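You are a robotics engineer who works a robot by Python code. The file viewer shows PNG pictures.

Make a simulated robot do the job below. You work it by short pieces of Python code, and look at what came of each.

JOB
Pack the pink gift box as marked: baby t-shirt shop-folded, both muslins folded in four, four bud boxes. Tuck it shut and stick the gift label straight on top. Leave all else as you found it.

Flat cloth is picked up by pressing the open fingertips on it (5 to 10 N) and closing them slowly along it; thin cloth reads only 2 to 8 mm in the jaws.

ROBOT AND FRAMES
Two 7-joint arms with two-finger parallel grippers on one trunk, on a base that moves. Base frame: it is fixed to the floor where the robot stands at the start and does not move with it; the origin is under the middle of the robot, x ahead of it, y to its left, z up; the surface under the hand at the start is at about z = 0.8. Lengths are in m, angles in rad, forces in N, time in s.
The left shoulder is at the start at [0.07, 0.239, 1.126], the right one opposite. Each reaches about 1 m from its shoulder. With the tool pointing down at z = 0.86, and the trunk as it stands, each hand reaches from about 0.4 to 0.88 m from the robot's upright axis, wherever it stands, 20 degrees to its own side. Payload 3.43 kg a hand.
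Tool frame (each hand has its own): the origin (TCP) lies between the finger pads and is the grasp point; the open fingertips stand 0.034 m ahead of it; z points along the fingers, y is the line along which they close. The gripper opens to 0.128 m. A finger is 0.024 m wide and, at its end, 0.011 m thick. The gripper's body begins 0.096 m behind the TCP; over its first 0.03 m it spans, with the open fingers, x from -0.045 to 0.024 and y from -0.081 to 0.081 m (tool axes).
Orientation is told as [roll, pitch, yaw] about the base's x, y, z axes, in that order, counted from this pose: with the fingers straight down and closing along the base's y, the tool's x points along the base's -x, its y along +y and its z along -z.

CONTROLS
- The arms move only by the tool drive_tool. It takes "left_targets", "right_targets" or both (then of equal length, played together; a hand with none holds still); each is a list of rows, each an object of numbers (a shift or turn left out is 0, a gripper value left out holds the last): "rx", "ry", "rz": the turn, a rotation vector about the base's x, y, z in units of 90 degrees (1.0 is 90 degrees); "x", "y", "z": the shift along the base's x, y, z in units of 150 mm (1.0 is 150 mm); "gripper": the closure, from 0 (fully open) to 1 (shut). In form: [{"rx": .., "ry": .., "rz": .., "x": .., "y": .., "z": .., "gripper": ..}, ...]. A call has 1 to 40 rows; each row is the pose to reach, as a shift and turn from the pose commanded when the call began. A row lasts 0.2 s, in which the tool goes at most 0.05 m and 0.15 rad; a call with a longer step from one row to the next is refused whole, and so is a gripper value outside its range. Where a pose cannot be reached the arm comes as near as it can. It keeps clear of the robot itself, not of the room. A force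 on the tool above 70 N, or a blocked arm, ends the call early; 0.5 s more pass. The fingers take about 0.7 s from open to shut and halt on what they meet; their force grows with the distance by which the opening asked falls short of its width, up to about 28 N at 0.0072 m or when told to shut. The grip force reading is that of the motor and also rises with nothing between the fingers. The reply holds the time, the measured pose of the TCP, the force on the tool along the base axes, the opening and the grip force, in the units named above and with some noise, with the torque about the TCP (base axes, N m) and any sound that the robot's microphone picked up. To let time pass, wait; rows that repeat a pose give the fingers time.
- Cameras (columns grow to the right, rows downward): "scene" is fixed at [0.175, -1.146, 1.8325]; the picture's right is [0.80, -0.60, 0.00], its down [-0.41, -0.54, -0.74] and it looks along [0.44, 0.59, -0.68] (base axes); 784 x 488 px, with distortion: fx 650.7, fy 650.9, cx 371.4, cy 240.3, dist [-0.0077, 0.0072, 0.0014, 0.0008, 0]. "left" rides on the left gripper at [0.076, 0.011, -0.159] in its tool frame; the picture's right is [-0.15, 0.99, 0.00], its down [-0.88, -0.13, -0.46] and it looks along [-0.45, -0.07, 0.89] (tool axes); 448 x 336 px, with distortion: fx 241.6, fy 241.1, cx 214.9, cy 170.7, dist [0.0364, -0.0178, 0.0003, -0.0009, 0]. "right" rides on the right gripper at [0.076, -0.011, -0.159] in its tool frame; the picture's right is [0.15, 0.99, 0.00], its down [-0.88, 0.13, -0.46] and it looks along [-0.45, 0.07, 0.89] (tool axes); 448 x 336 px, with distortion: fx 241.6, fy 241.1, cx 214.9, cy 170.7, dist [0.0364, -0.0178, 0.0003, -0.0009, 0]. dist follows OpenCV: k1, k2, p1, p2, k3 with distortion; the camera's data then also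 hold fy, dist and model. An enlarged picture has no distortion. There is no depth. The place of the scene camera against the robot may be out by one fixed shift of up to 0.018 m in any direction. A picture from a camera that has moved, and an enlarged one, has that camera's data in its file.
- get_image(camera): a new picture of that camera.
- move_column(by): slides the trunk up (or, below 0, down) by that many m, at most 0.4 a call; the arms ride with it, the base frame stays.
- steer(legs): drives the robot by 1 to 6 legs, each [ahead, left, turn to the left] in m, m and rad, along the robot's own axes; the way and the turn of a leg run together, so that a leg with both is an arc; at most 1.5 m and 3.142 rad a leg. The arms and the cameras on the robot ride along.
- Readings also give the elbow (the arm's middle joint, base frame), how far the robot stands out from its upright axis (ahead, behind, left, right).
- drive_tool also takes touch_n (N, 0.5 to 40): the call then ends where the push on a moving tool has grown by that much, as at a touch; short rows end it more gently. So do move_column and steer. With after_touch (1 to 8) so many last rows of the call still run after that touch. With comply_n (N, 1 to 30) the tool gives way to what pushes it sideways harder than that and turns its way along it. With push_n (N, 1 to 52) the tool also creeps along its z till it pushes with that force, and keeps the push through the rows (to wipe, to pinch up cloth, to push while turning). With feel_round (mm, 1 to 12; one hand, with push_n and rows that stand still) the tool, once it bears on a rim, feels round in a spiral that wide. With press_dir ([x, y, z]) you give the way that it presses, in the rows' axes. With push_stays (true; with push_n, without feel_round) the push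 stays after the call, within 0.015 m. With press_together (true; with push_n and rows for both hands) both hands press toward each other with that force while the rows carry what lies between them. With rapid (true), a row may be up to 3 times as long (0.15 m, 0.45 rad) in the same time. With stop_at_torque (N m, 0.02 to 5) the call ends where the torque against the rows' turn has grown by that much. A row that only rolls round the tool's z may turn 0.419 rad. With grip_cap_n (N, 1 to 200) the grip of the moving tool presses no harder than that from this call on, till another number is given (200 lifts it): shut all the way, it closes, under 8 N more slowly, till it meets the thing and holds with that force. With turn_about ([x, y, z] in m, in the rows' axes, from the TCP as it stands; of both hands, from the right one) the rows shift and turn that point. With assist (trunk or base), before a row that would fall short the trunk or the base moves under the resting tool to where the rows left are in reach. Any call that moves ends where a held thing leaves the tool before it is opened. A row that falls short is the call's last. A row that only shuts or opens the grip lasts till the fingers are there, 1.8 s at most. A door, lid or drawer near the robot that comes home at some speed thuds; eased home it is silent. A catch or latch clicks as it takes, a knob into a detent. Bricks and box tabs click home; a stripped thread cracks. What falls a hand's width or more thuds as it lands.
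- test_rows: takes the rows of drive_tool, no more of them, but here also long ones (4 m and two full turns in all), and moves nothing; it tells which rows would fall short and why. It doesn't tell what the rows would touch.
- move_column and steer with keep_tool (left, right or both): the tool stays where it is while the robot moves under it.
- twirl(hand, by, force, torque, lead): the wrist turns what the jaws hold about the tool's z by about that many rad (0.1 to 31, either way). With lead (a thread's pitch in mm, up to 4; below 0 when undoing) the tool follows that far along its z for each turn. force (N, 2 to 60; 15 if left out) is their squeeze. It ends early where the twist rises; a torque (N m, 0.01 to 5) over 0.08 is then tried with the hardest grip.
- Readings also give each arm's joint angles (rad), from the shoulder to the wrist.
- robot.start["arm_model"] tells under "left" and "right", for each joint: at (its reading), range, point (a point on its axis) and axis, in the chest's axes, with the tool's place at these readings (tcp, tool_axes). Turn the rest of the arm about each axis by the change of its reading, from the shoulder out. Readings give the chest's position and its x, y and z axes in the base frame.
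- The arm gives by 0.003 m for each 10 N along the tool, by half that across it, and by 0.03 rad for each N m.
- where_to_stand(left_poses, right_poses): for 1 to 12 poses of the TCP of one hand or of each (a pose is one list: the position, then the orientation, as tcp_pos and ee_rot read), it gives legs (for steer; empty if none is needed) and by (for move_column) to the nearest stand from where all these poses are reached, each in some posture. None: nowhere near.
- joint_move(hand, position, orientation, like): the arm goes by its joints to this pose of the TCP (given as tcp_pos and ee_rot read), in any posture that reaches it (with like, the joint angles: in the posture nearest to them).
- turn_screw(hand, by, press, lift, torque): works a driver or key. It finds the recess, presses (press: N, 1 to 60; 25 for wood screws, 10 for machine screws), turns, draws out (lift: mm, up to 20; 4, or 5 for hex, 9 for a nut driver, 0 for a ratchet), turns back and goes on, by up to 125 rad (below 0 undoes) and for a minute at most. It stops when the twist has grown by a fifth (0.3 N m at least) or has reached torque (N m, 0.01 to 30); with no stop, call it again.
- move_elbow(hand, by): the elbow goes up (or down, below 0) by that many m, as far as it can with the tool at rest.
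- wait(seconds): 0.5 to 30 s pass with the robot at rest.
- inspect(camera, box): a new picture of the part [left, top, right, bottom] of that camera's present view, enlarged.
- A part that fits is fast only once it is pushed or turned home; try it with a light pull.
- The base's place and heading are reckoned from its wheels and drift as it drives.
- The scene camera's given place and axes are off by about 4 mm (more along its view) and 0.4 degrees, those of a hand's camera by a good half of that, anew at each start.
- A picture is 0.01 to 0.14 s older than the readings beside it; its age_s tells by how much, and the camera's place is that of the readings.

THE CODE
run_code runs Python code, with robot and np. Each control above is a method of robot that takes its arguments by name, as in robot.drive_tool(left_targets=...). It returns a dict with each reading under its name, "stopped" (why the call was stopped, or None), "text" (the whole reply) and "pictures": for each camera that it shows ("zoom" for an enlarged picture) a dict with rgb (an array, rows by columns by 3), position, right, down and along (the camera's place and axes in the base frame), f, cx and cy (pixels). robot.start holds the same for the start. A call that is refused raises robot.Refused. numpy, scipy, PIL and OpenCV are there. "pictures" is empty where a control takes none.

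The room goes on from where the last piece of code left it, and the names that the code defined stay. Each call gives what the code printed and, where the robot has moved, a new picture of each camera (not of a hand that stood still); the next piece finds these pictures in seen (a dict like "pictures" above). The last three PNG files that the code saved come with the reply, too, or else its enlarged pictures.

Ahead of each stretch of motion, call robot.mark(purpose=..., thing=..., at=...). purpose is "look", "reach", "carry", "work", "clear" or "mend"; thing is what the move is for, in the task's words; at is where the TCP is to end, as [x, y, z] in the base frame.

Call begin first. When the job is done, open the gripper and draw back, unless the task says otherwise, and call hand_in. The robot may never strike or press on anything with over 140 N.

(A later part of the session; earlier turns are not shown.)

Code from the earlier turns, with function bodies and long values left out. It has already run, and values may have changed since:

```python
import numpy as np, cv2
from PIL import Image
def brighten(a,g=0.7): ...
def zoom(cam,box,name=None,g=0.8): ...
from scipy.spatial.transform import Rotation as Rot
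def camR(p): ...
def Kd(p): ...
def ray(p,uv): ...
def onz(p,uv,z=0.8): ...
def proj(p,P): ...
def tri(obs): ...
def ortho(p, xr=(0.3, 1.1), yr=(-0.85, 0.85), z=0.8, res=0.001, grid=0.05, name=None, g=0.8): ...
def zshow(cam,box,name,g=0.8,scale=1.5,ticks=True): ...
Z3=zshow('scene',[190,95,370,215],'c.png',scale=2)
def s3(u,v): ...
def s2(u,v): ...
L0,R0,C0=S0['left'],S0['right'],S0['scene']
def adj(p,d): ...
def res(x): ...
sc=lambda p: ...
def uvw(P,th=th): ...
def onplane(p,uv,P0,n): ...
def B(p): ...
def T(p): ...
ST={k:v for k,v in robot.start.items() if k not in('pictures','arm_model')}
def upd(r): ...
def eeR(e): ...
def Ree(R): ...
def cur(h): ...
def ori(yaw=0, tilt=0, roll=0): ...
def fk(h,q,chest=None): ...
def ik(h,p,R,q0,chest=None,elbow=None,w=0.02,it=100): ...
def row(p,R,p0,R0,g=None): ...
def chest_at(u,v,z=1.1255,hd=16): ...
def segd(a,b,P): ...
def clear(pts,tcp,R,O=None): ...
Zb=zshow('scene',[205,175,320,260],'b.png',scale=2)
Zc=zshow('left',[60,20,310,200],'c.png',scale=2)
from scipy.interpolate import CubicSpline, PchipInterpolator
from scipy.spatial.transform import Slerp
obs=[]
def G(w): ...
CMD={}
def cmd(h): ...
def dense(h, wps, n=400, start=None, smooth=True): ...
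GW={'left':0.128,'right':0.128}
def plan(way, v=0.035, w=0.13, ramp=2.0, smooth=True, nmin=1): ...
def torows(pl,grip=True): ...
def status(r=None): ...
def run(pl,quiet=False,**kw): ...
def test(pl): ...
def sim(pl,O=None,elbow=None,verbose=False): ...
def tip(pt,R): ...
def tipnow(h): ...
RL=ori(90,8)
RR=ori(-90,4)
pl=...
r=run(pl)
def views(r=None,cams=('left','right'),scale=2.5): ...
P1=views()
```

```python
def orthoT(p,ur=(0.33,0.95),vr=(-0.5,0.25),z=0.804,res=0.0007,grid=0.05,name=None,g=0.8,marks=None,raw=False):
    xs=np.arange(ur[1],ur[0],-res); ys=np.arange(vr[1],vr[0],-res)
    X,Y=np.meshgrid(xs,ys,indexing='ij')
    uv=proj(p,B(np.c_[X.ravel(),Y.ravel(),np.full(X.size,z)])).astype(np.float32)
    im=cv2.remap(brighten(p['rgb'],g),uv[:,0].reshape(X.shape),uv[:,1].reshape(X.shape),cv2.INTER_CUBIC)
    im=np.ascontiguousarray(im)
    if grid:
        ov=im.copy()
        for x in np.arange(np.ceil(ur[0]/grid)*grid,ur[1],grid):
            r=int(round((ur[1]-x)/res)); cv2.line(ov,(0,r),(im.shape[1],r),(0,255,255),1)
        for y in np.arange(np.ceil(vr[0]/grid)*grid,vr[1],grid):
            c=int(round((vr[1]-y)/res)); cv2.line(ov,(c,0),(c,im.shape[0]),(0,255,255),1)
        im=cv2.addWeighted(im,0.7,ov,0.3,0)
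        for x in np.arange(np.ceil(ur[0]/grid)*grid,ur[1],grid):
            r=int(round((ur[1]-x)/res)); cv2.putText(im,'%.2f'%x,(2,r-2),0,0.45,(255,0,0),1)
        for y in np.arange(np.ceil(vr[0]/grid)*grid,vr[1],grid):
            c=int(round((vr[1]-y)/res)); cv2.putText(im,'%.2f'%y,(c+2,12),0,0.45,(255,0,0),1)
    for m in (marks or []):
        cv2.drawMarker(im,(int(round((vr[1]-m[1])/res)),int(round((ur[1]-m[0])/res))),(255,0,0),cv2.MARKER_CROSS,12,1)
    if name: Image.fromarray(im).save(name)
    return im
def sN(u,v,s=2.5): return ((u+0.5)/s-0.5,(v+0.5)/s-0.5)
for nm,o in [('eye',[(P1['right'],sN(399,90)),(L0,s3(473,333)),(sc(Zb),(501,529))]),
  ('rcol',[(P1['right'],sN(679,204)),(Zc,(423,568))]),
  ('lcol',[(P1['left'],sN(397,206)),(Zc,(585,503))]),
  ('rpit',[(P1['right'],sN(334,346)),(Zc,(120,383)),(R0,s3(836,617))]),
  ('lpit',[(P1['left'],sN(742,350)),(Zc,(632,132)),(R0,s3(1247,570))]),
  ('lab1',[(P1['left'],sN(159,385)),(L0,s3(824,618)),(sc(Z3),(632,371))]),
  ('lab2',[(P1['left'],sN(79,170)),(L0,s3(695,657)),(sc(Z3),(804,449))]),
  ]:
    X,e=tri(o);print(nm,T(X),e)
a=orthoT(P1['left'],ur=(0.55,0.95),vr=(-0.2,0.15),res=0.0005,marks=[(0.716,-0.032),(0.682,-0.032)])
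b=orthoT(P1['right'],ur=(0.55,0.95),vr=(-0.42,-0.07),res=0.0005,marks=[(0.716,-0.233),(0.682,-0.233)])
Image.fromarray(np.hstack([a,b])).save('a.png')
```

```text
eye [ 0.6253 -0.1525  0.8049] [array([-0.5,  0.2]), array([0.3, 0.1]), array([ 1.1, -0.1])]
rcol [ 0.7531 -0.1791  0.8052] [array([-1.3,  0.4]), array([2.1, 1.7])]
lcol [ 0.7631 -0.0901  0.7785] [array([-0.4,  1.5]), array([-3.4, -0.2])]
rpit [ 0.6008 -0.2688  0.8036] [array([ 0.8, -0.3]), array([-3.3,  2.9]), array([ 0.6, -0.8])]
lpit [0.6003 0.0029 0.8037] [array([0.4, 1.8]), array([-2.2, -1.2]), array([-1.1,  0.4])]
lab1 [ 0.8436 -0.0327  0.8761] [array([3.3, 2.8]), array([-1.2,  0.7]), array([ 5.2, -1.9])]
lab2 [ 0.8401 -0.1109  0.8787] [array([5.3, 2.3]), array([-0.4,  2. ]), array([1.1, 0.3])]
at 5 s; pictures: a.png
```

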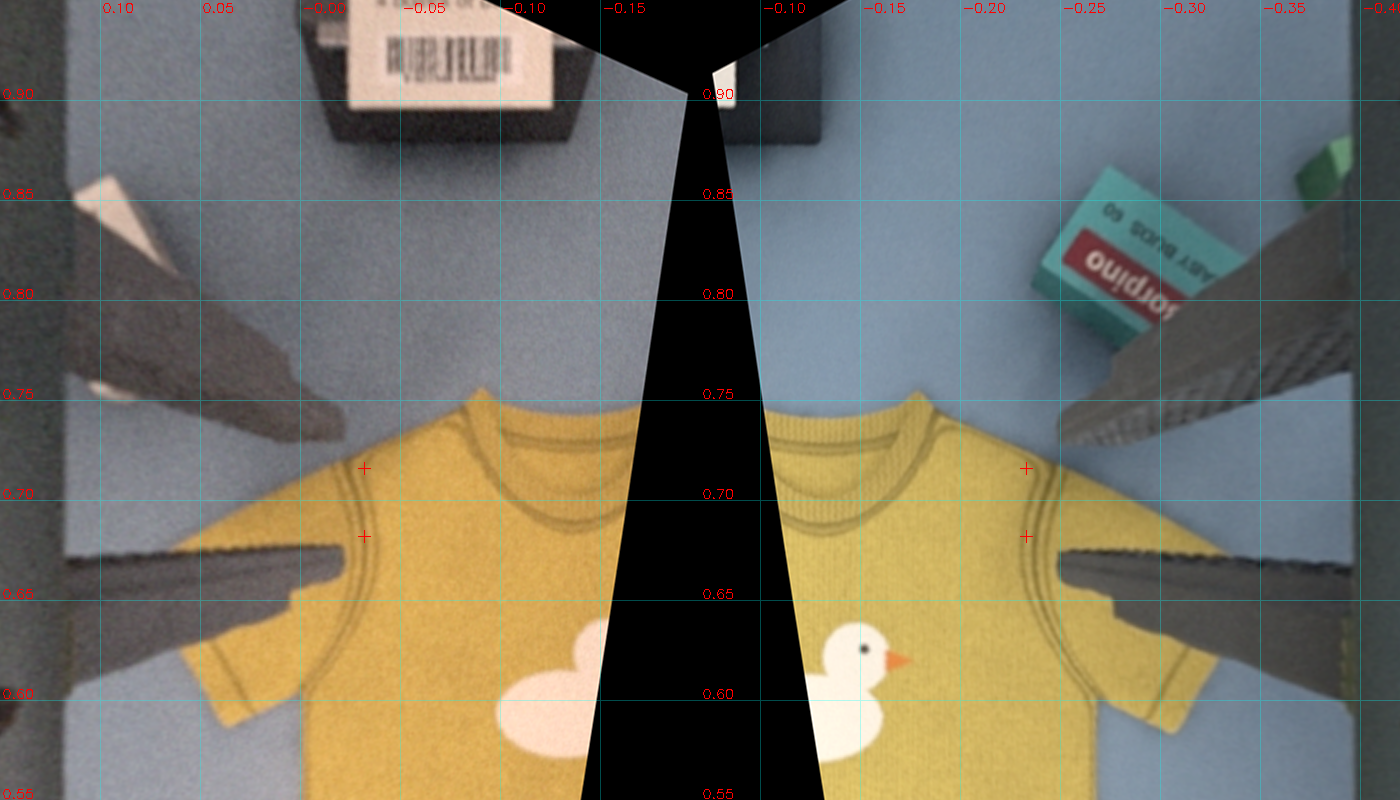

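```python
pl=plan({'left':[(tip([0.7005,-0.035,0.812],RL),RL,None)],'right':[(tip([0.7005,-0.233,0.812],RR),RR,None)]},v=0.03)
r=run(pl,quiet=True)
still=lambda n,g=None:[({'x':0.0} if g is None else {'gripper':g}) for _ in range(n)]
r=upd(robot.drive_tool(left_targets=still(6),right_targets=still(6),push_n=7,press_dir=[0,0,-1]));CMD.clear()
status(r);print(tipnow('left'),tipnow('right'))
```

```text
stopped: None
  > left joints allow a turn about the tool's z of: [2.618, -3.665]
  > right joints allow a turn about the tool's z of: [4.189, -1.92]
left T [ 0.6994 -0.0292  0.8373] z-ax [-0.   -0.14 -0.99] y-ax [-1.  0.  0.] F [0.6 0.2 8.9] w 0.0329 gf 0.1 q [ 1.66  0.56 -1.87  1.52 -1.43  1.2  -0.37] el [0.553 0.3   1.152]
right T [ 0.6989 -0.2345  0.836 ] z-ax [-0.    0.07 -1.  ] y-ax [ 1.  0. -0.] F [0.  0.5 8.8] w 0.0331 gf 0.5 q [ 1.62  0.16 -1.85  1.05 -1.33  1.32 -1.01] el [ 0.402 -0.405  1.138]
t 7.7 chest [ 0.0038 -0.0004  1.126 ] base [-0.001, 0.0031, -0.003]
[ 0.6994 -0.034   0.8036] [ 0.6989 -0.2321  0.8021]
at 8 s; pictures: scene, right, left
```

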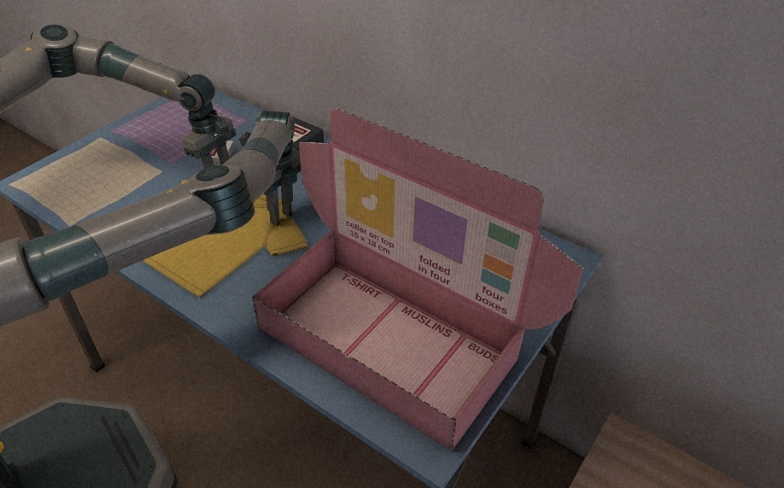

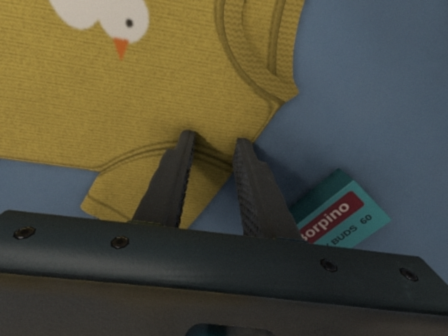

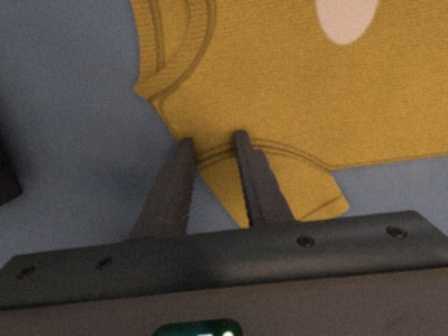

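```python
def closerows(w0,step=0.0055):
    n=int(np.ceil(w0/step))
    return [{'gripper':G(w0*(1-(i+1)/n))} for i in range(n)]+[{'gripper':1.0}]*2
r=upd(robot.drive_tool(left_targets=closerows(0.034),right_targets=closerows(0.034),push_n=7,press_dir=[0,0,-1]));CMD.clear();GW.update(left=0,right=0)
status(r);print(tipnow('left'),tipnow('right'))
zshow('left',[120,70,320,220],'a.png',scale=1.2);zshow('right',[120,70,320,220],'b.png',scale=1.2);zshow('scene',[220,170,330,260],'c.png',scale=1.5);
```

```text
stopped: None
  > left joints allow a turn about the tool's z of: [2.618, -3.665]
  > right joints allow a turn about the tool's z of: [4.189, -1.92]
left T [ 0.6992 -0.0301  0.8377] z-ax [ 0.   -0.14 -0.99] y-ax [-1. -0. -0.] F [0.4 0.2 6.4] w 0.0039 gf 28.2 q [ 1.66  0.56 -1.86  1.53 -1.44  1.2  -0.36] el [0.553 0.3   1.151]
right T [ 0.6988 -0.2347  0.8361] z-ax [-0.    0.07 -1.  ] y-ax [ 1. -0. -0.] F [-0.9  0.4  7. ] w 0.0057 gf 5.2 q [ 1.62  0.16 -1.85  1.05 -1.34  1.33 -1.  ] el [ 0.402 -0.405  1.138]
t 15.7 chest [ 0.0042 -0.0005  1.1256] base [-0.001, 0.0031, -0.003]
[ 0.6993 -0.0348  0.804 ] [ 0.6987 -0.2324  0.8022]
at 16 s; pictures: scene, right, left, a.png, b.png, c.png
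```

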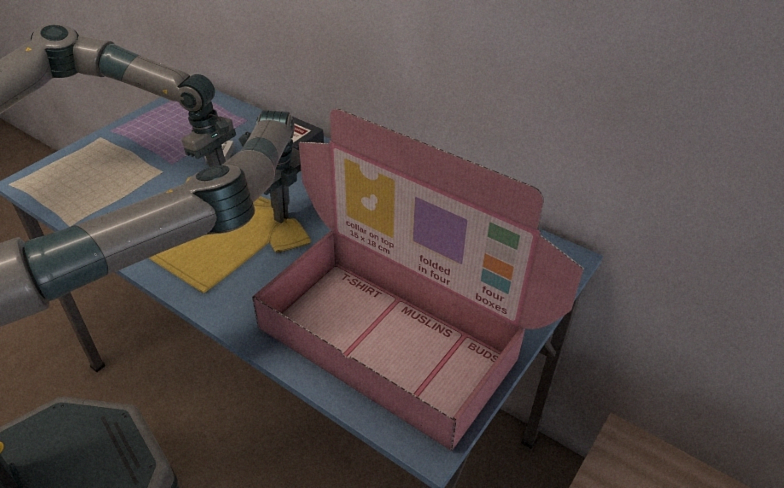

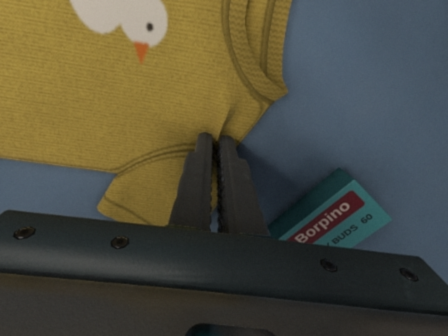

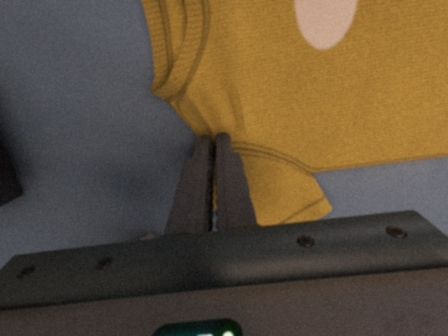

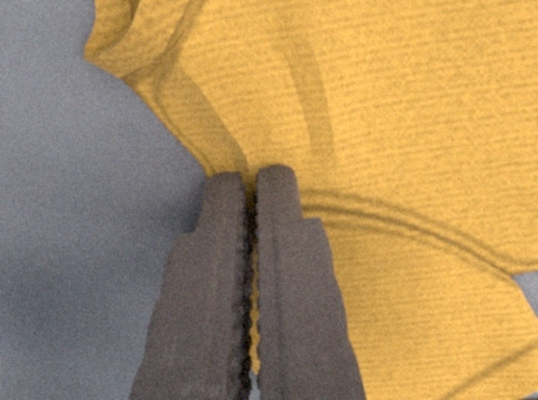

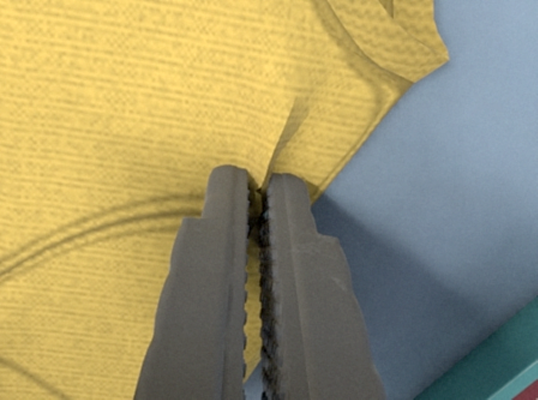

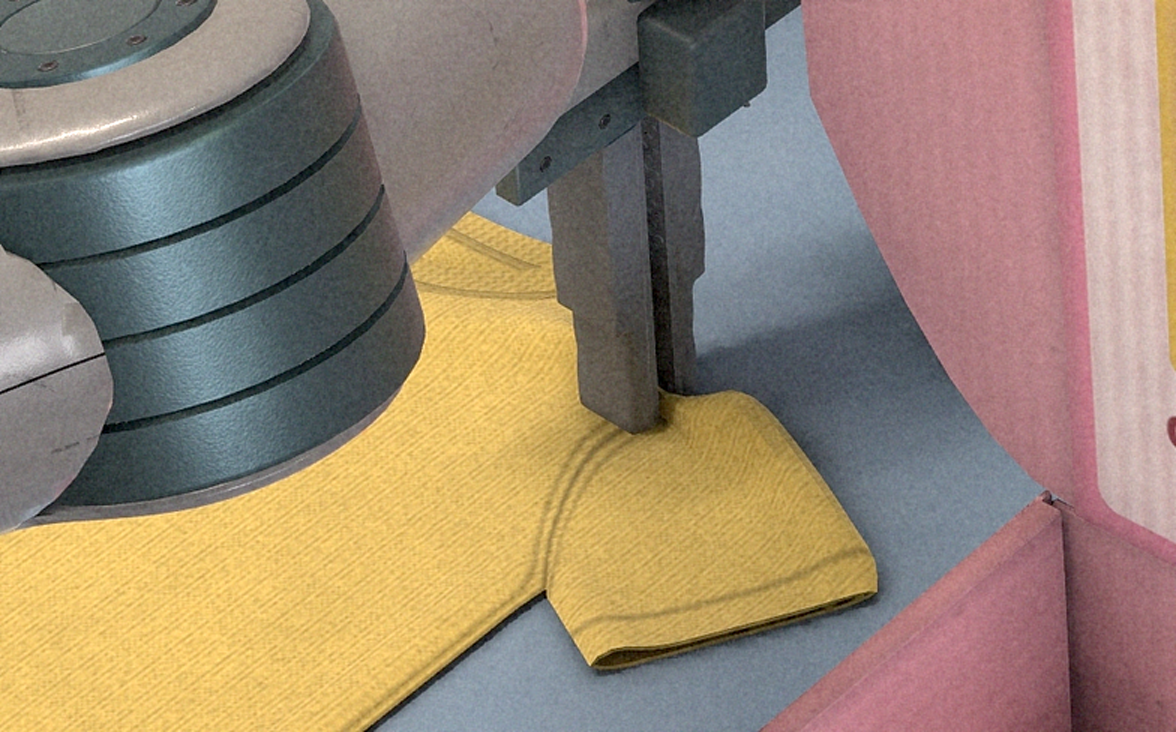

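```python
def rotT(axis,deg): return Rot.from_rotvec(B(np.array(axis,float)/np.linalg.norm(axis))*np.radians(deg)).as_matrix()
def lean(R,deg): return rotT([0,1,0],-deg)@R
def W(pt,R,w=None): return (tip(pt,R),R,w)
robot.mark(purpose='work',thing='baby t-shirt (turn it face down for the shop fold)',at=list(B([0.75,-0.033,1.145])))
pl=plan({'left':[W([0.70,-0.034,0.86],lean(RL,5)),W([0.735,-0.033,1.0],lean(RL,16)),W([0.765,-0.033,1.12],lean(RL,26))],
         'right':[W([0.70,-0.233,0.86],lean(RR,5)),W([0.735,-0.234,1.0],lean(RR,16)),W([0.765,-0.234,1.12],lean(RR,26))]},v=0.024,ramp=3)
test(pl);sim(pl)
r=run(pl)
zshow('scene',[170,20,400,260],'a.png',scale=1.8);
```

```text
17 rows; every row is in reach
left err 0.0 {'upper': 0.612, 'fore': 0.339, 'hand': 0.322} q [ 2.09  0.55 -1.77  1.52 -1.51  1.39 -0.36] el [0.5088 0.3088 1.3108]
right err 0.0 {'upper': 0.154, 'fore': 0.033, 'hand': 0.089} q [ 2.    0.22 -1.7   1.1  -1.38  1.31 -0.97] el [ 0.3575 -0.4157  1.2982]
stopped: None
  > left joints allow a turn about the tool's z of: [2.618, -3.316]
  > right joints allow a turn about the tool's z of: [4.014, -1.92]
left T [ 0.7506 -0.0278  1.1464] z-ax [ 0.43 -0.14 -0.89] y-ax [-0.9  -0.   -0.44] F [-0.4 -0.3 -1.4] w 0.0037 gf 28.7 q [ 2.09  0.56 -1.75  1.55 -1.52  1.4  -0.34] el [0.509 0.313 1.309]
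right T [ 0.7508 -0.2355  1.1468] z-ax [ 0.43  0.07 -0.9 ] y-ax [0.9  0.   0.44] F [ 0.2  1.3 -0.6] w 0.0053 gf 3.4 q [ 2.    0.23 -1.69  1.13 -1.4   1.32 -0.96] el [ 0.356 -0.42   1.298]
t 19.6 chest [ 0.0055 -0.0009  1.1261] base [-0.001, 0.0031, -0.003]
at 20 s; pictures: scene, right, left, a.png
```

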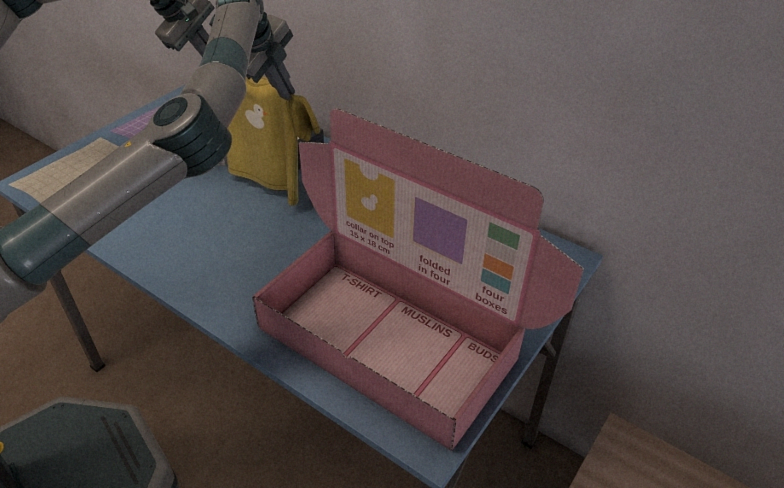

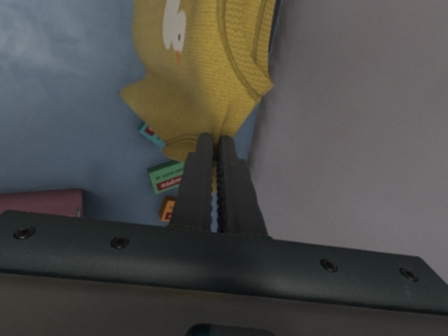

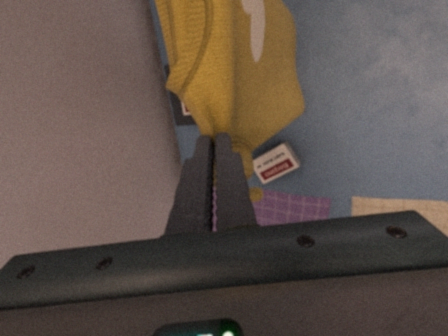

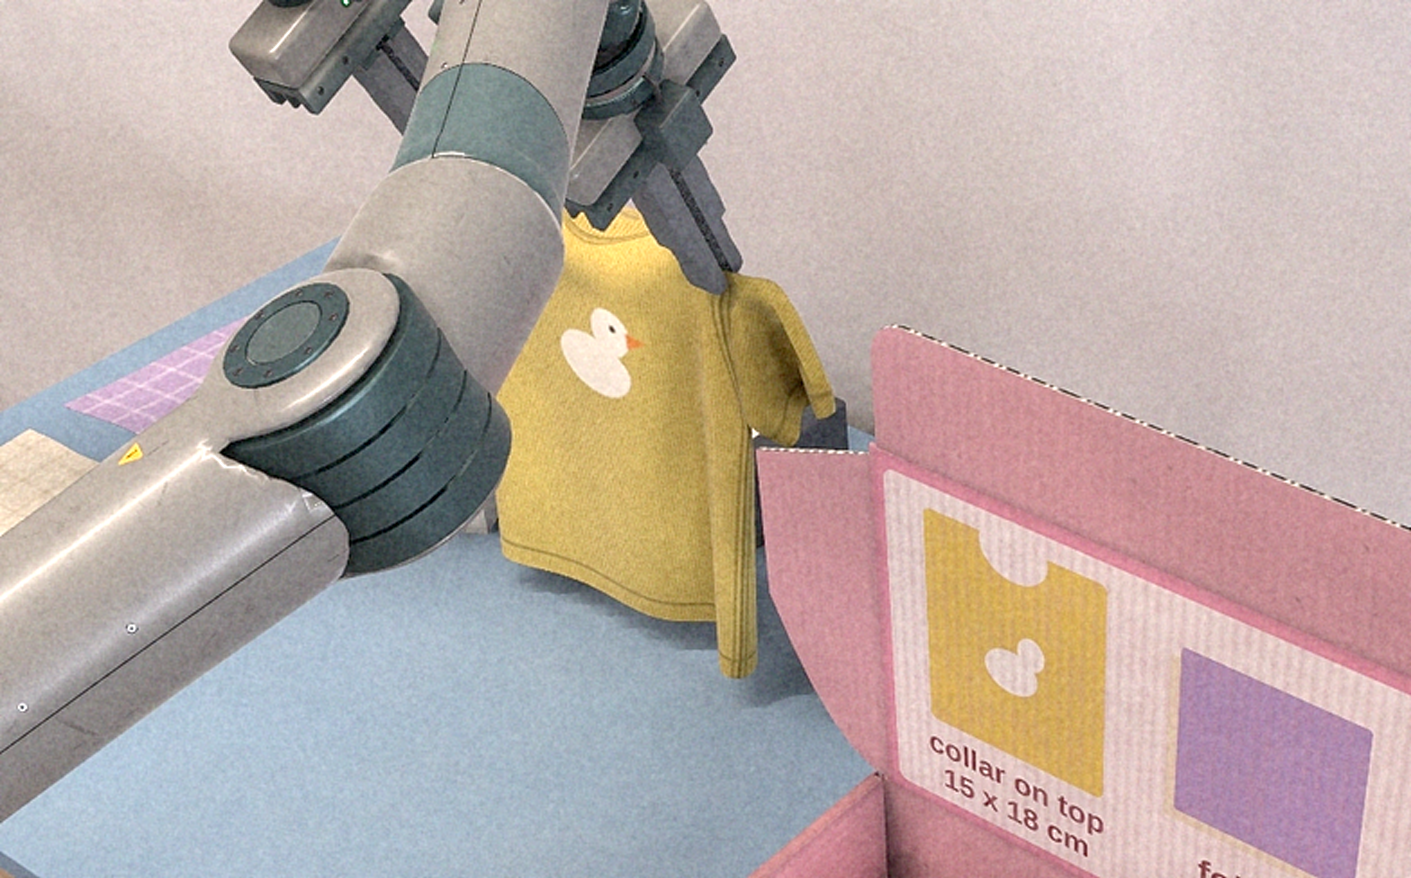

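```python
P2=dict(seen)
Zr2=zshow('right',[90,60,270,240],'a.png',scale=2.5)
Zl2=zshow('left',[170,50,350,230],'b.png',scale=2.5)
a=orthoT(Zr2,ur=(0.6,1.05),vr=(-0.65,-0.15),z=0.83,res=0.0006)
b=orthoT(Zl2,ur=(0.6,1.05),vr=(-0.15,0.35),z=0.83,res=0.0006)
Image.fromarray(np.hstack([b,a])).save('c.png')
```

```text
at 21 s; pictures: a.png, b.png, c.png
```

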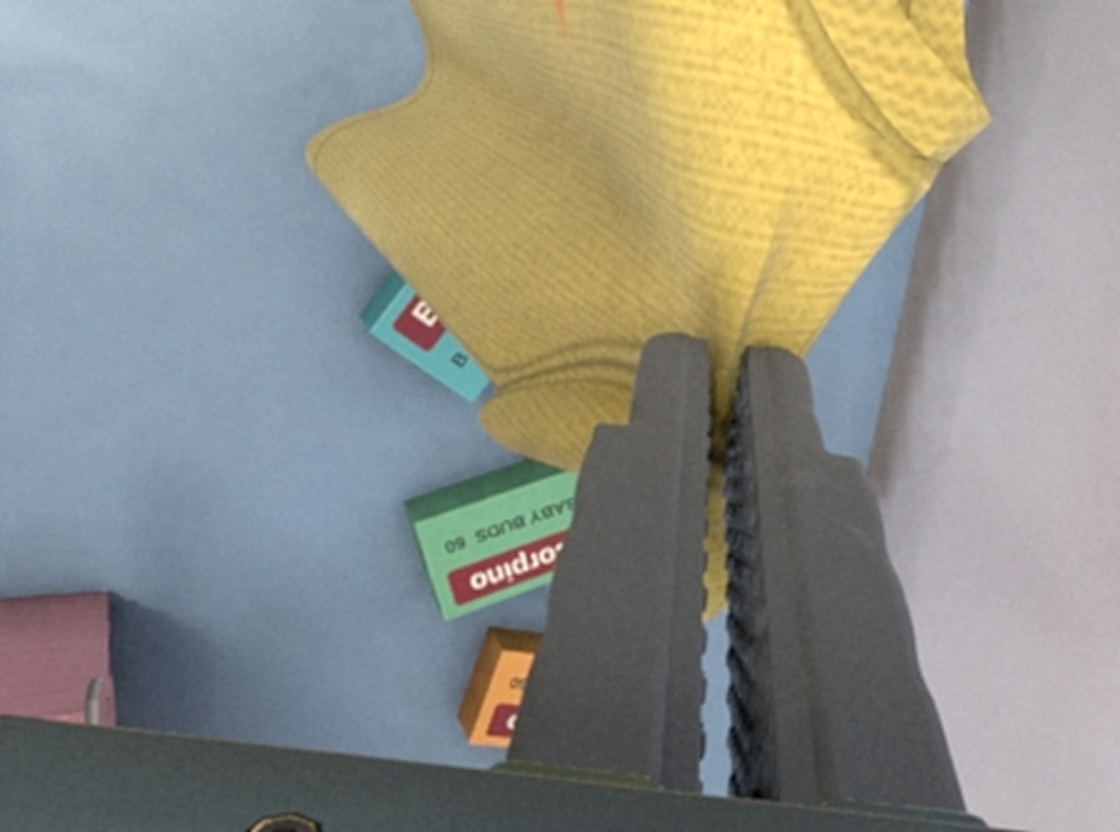

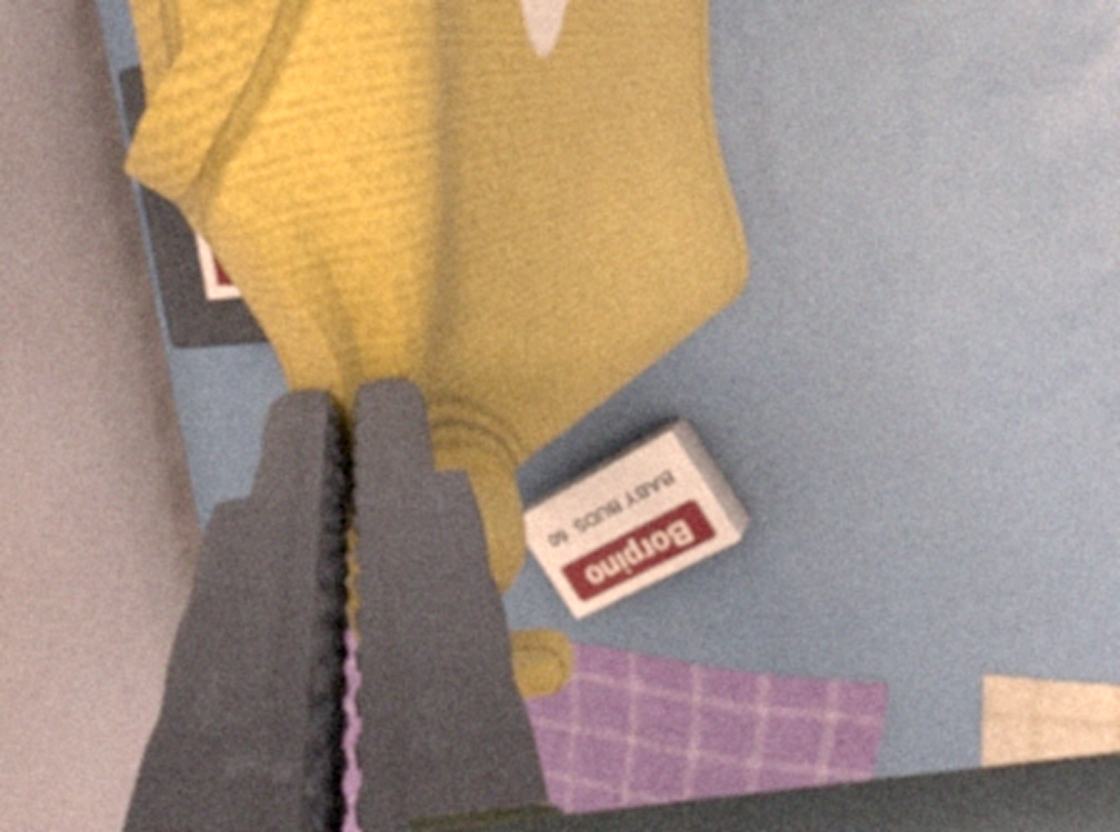

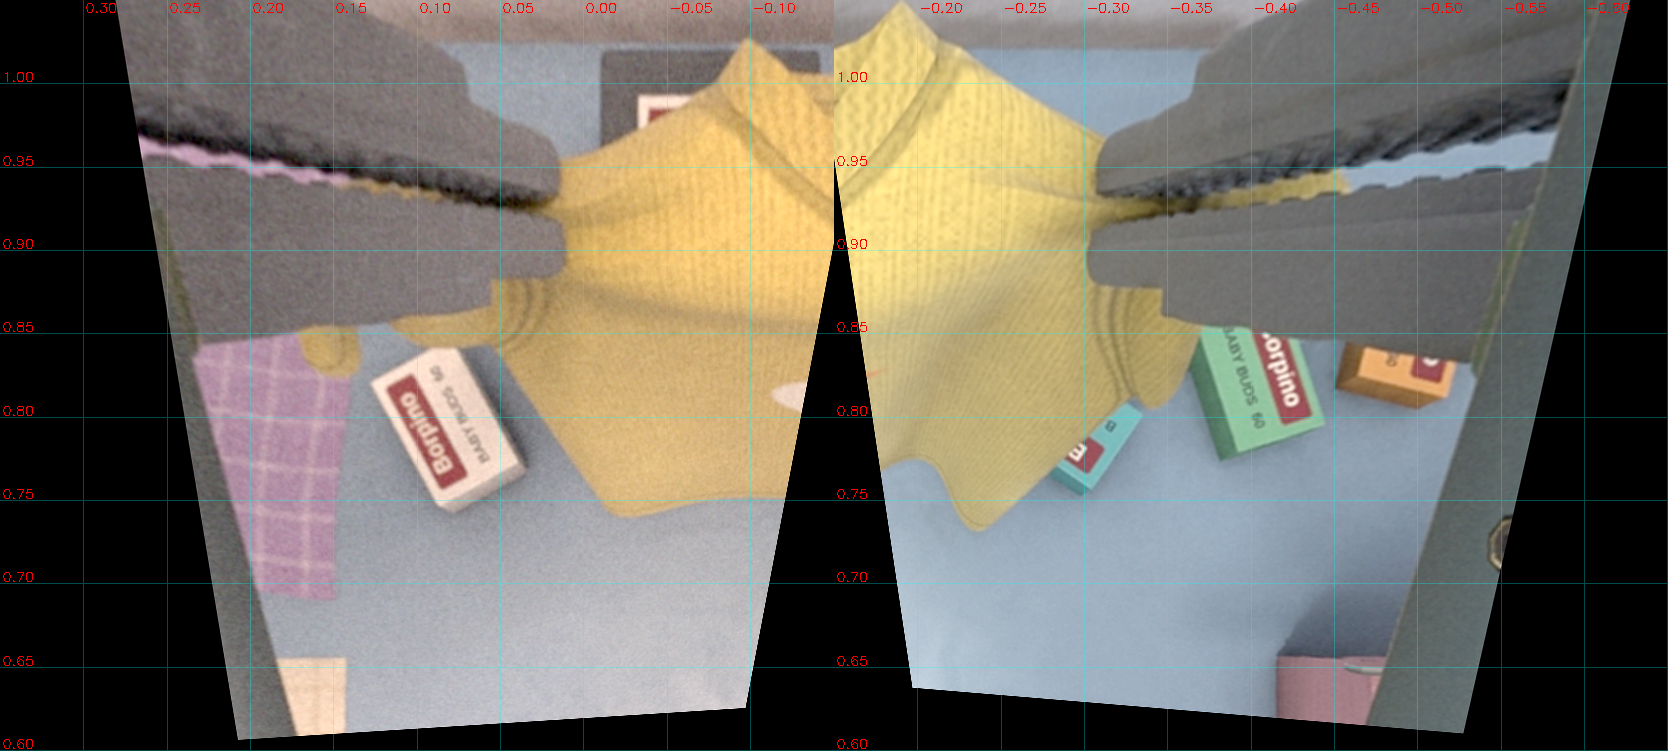

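```python
robot.mark(purpose='work',thing='baby t-shirt (lay it face down)',at=list(B([0.445,-0.031,0.845])))
path=[(0.742,1.088,26),(0.62,0.95,24),(0.51,0.838,22),(0.455,0.816,22)]
pl=plan({'left':[W([u,-0.032,z],lean(RL,a)) for u,z,a in path],'right':[W([u,-0.235,z],lean(RR,a)) for u,z,a in path]},v=0.022,ramp=3)
test(pl);sim(pl)
r=run(pl)
zshow('scene',[100,130,340,320],'a.png',scale=1.8);
```

```text
23 rows; left hand would fall short: row 23 (row 23: joint 4 at its end (1 is at the shoulder); short by 0.005 m and 0.0 rad; the last pose is in reach with the trunk moved by 0.05 m; with assist the robot looks for a place from which the rows are in reach)
left err 0.0142 {'upper': 0.57, 'fore': 0.358, 'hand': 0.319} q [ 1.7   0.45 -1.96  2.49 -2.15  1.47  0.84] el [0.5602 0.2542 1.1659]
right err 0.0 {'upper': 0.24, 'fore': 0.13, 'hand': 0.087} q [ 1.74  0.63 -1.98  2.38 -2.11  1.17  0.02] el [ 0.2866 -0.5672  1.1737]
stopped: None
  > left hand out of reach, approached as far as the arm can: row 23 (row 23: joint 4 at its end (1 is at the shoulder); short by 0.005 m and 0.0 rad)
  > left joints allow a turn about the tool's z of: [4.363, -2.443]
  > right joints allow a turn about the tool's z of: [3.491, -3.491]
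left T [ 0.4473 -0.0287  0.8486] z-ax [ 0.37 -0.13 -0.92] y-ax [-0.93  0.   -0.37] F [ 0.  -0.6 -0.9] w 0.0039 gf 27.8 q [ 1.72  0.45 -1.96  2.52 -2.13  1.46  0.83] el [0.558 0.255 1.172]
right T [ 0.4418 -0.2382  0.8475] z-ax [ 0.38  0.07 -0.92] y-ax [ 0.92 -0.01  0.38] F [-0.2  0.7 -0.2] w 0.0053 gf 4.1 q [ 1.74  0.63 -1.99  2.39 -2.13  1.18  0.05] el [ 0.287 -0.567  1.176]
t 27.1 chest [ 0.0041 -0.0015  1.1261] base [-0.001, 0.0031, -0.003]
at 27 s; pictures: scene, right, left, a.png
```

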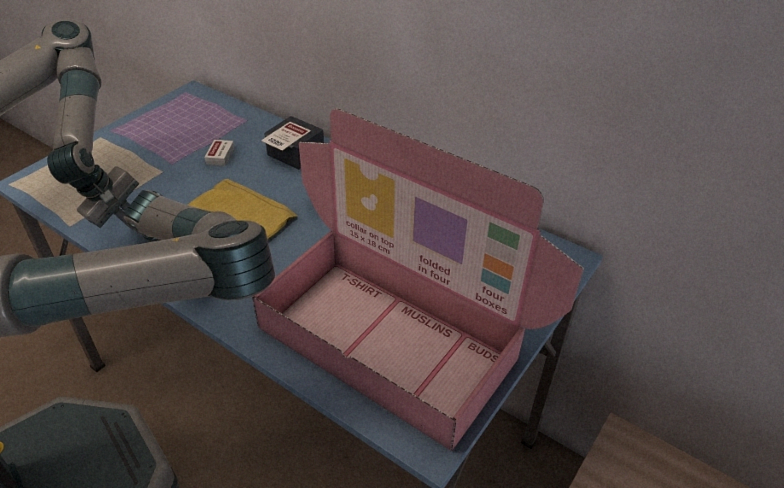

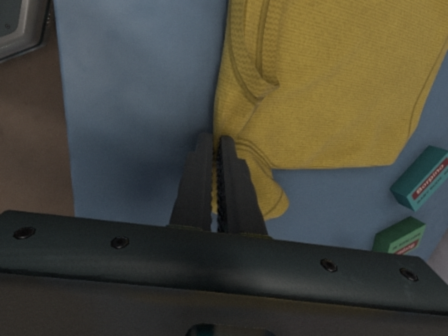

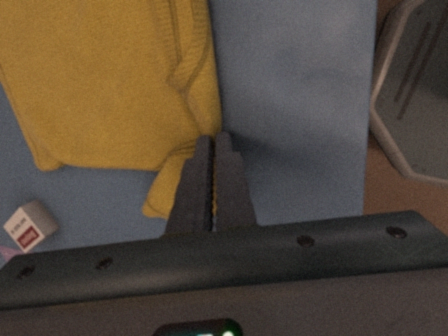

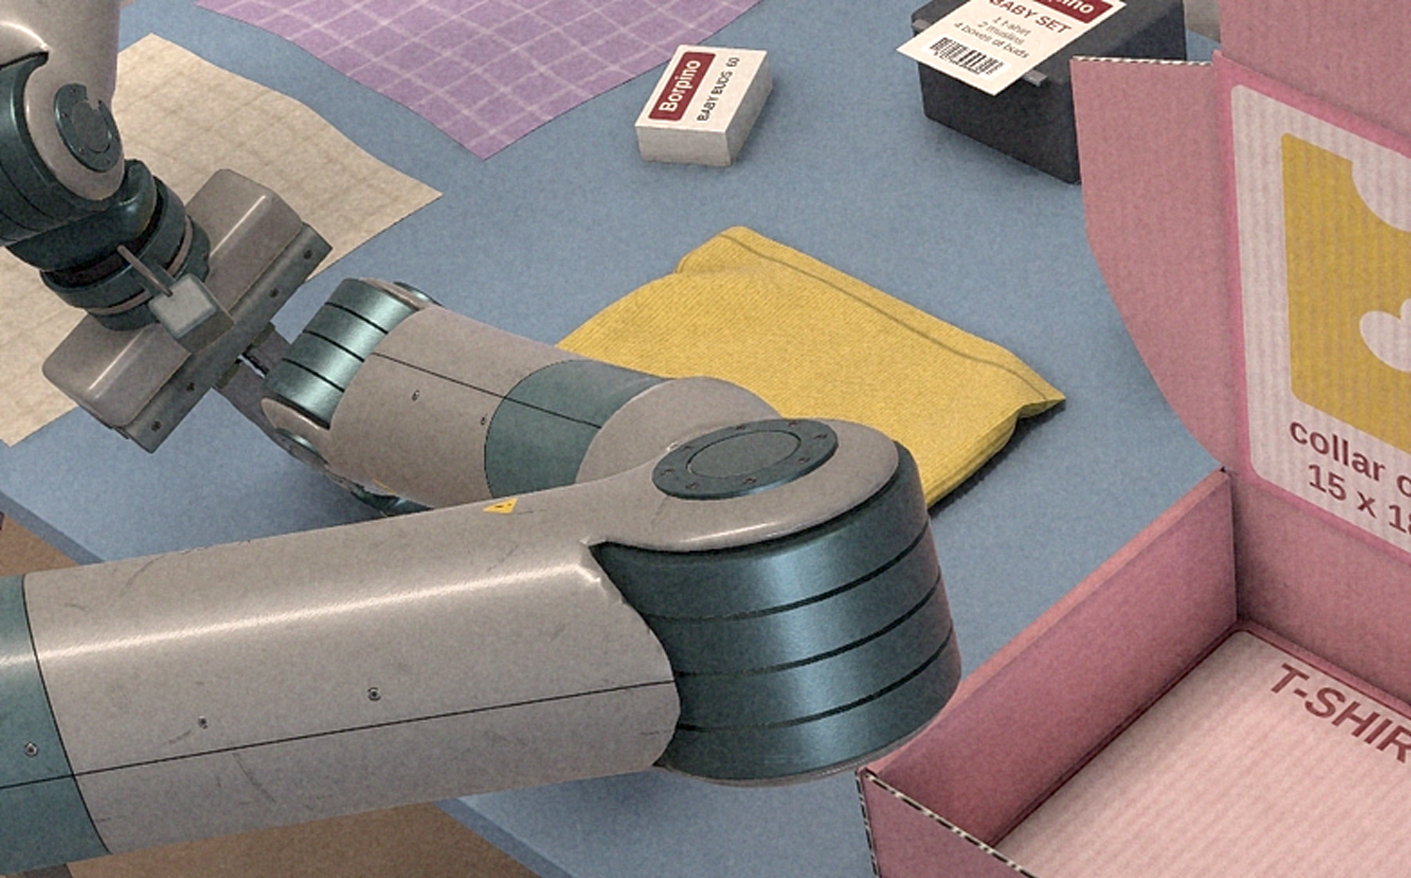

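```python
def pair(ur,vrL,vrR,z=0.806,res=0.0005,name='a.png',marksL=None,marksR=None,P=None):
    P=P or {c:robot.get_image(camera=c)['pictures'][c] for c in ['left','right']}
    a=orthoT(P['left'],ur=ur,vr=vrL,z=z,res=res,marks=marksL);b=orthoT(P['right'],ur=ur,vr=vrR,z=z,res=res,marks=marksR)
    Image.fromarray(np.hstack([a,b])).save(name);return P
P=pair((0.36,0.82),(-0.2,0.12),(-0.39,-0.07))
zshow('left',[0,0,300,230],'b.png',scale=2.2);zshow('right',[150,0,448,230],'c.png',scale=2.2);
```

```text
at 27 s; pictures: a.png, b.png, c.png
```

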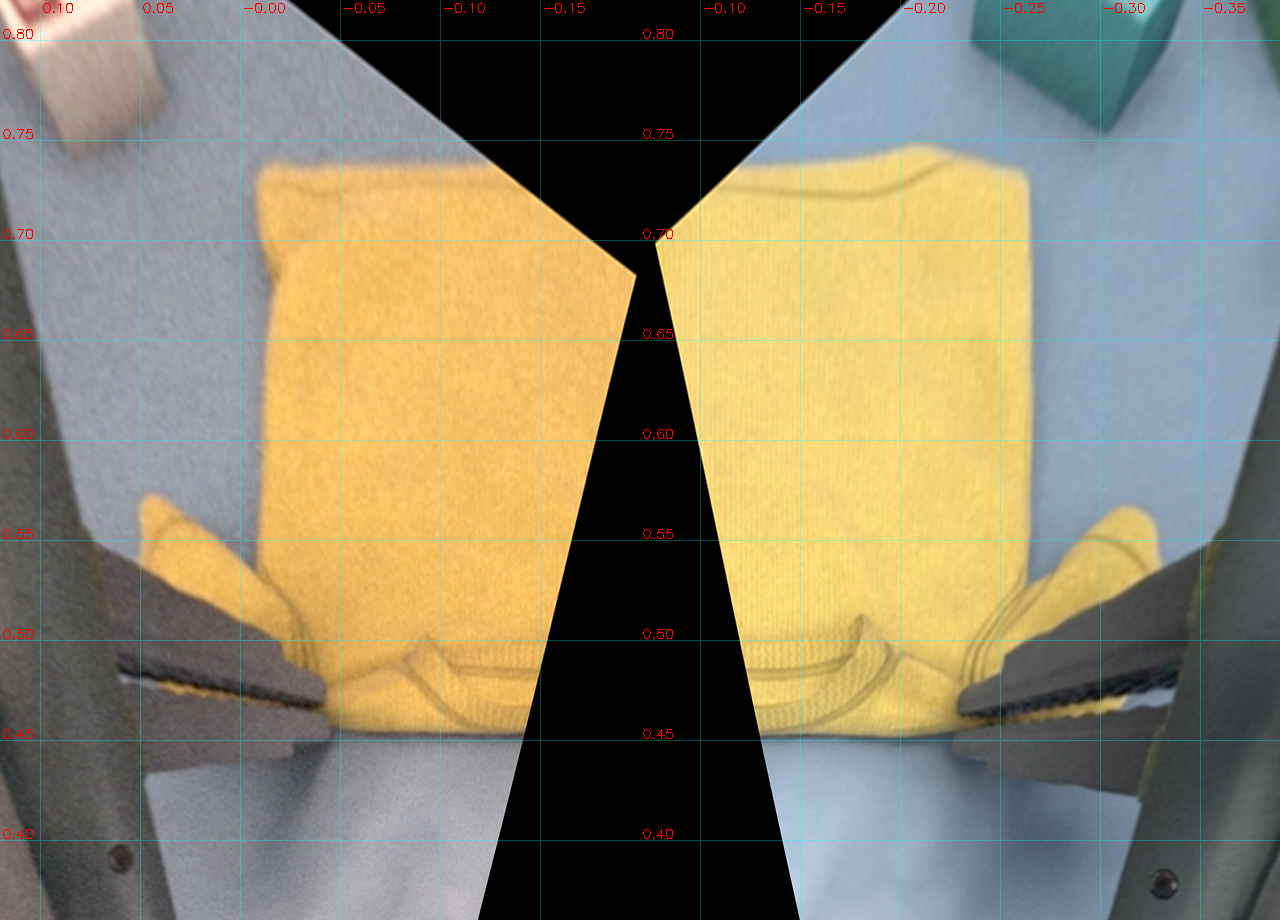

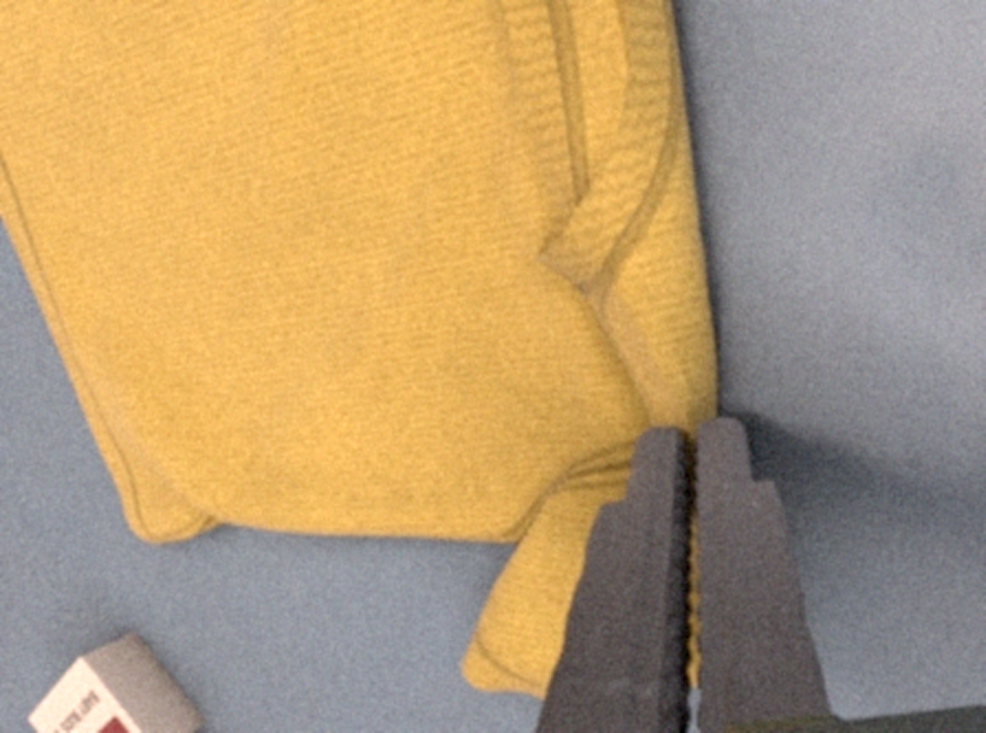

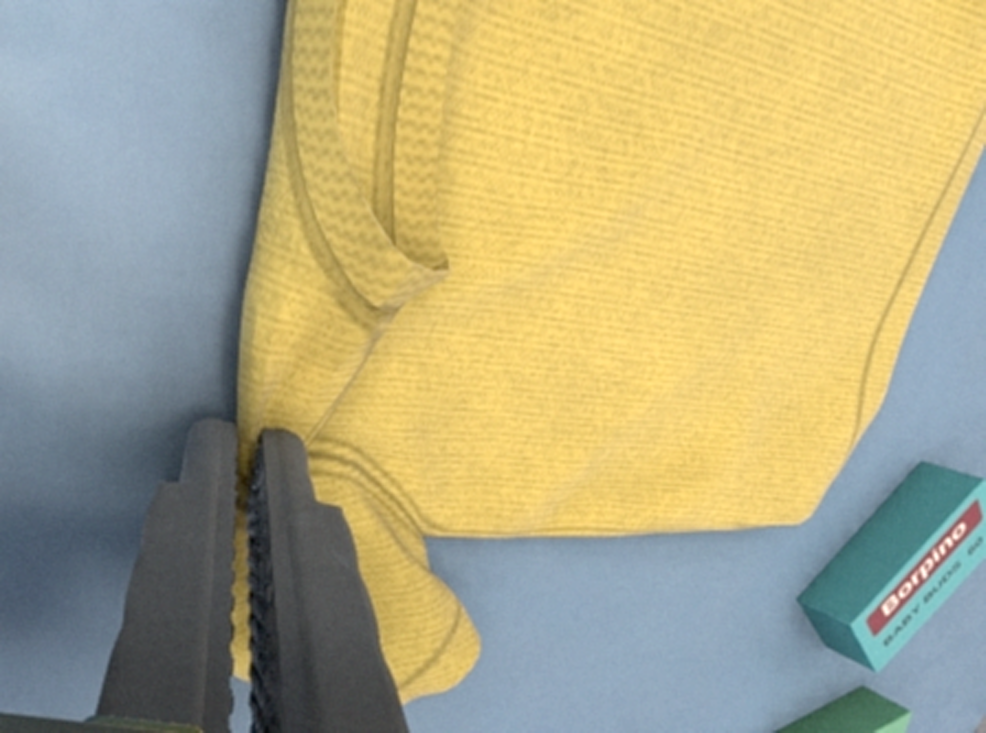

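```python
def test(pl,strict=True):
    N=len(next(iter(pl.values())))
    k=np.unique(np.linspace(0,N-1,min(N,40)).round().astype(int))
    t=robot.test_rows(**torows({h:[L[i] for i in k] for h,L in pl.items()},False))['text']
    print(N,'rows;',t)
    if strict: assert 'every row is in reach' in t
CMD.clear();GW.update(left=0.005,right=0.005)
robot.mark(purpose='clear',thing='baby t-shirt',at=list(B([0.42,-0.03,0.95])))
path=[(0.450,0.815,17,0.022),(0.425,0.812,8,0.03),(0.402,0.813,2,0.03),(0.40,0.85,0,0.03),(0.43,0.95,0,0.034)]
pl=plan({'left':[W([u,-0.032,z],lean(RL,a),w) for u,z,a,w in path],'right':[W([u,-0.235,z],lean(RR,a),w) for u,z,a,w in path]},v=0.018,w=0.07,ramp=2)
test(pl)
r=run(pl)
P=pair((0.36,0.82),(-0.2,0.12),(-0.39,-0.07))
```

```text
16 rows; every row is in reach
stopped: None
  > left joints allow a turn about the tool's z of: [3.491, -3.142]
  > right joints allow a turn about the tool's z of: [3.84, -2.618]
left T [ 0.43   -0.0262  0.9835] z-ax [ 0.   -0.14 -0.99] y-ax [-1. -0. -0.] F [ 0.2 -0.5 -0.7] w 0.0327 gf 0.0 q [ 1.96  0.62 -1.7   2.34 -1.34  1.29  0.4 ] el [0.524 0.329 1.26 ]
right T [ 0.4306 -0.2375  0.9839] z-ax [-0.01  0.07 -1.  ] y-ax [ 1.  0. -0.] F [ 0.8 -0.3  0. ] w 0.0334 gf 0.1 q [ 2.    0.6  -1.82  2.13 -1.24  1.32 -0.4 ] el [ 0.271 -0.549  1.272]
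t 31.2 chest [ 0.0042 -0.0012  1.1251] base [-0.001, 0.0031, -0.003]
at 31 s; pictures: scene, right, left, a.png
```

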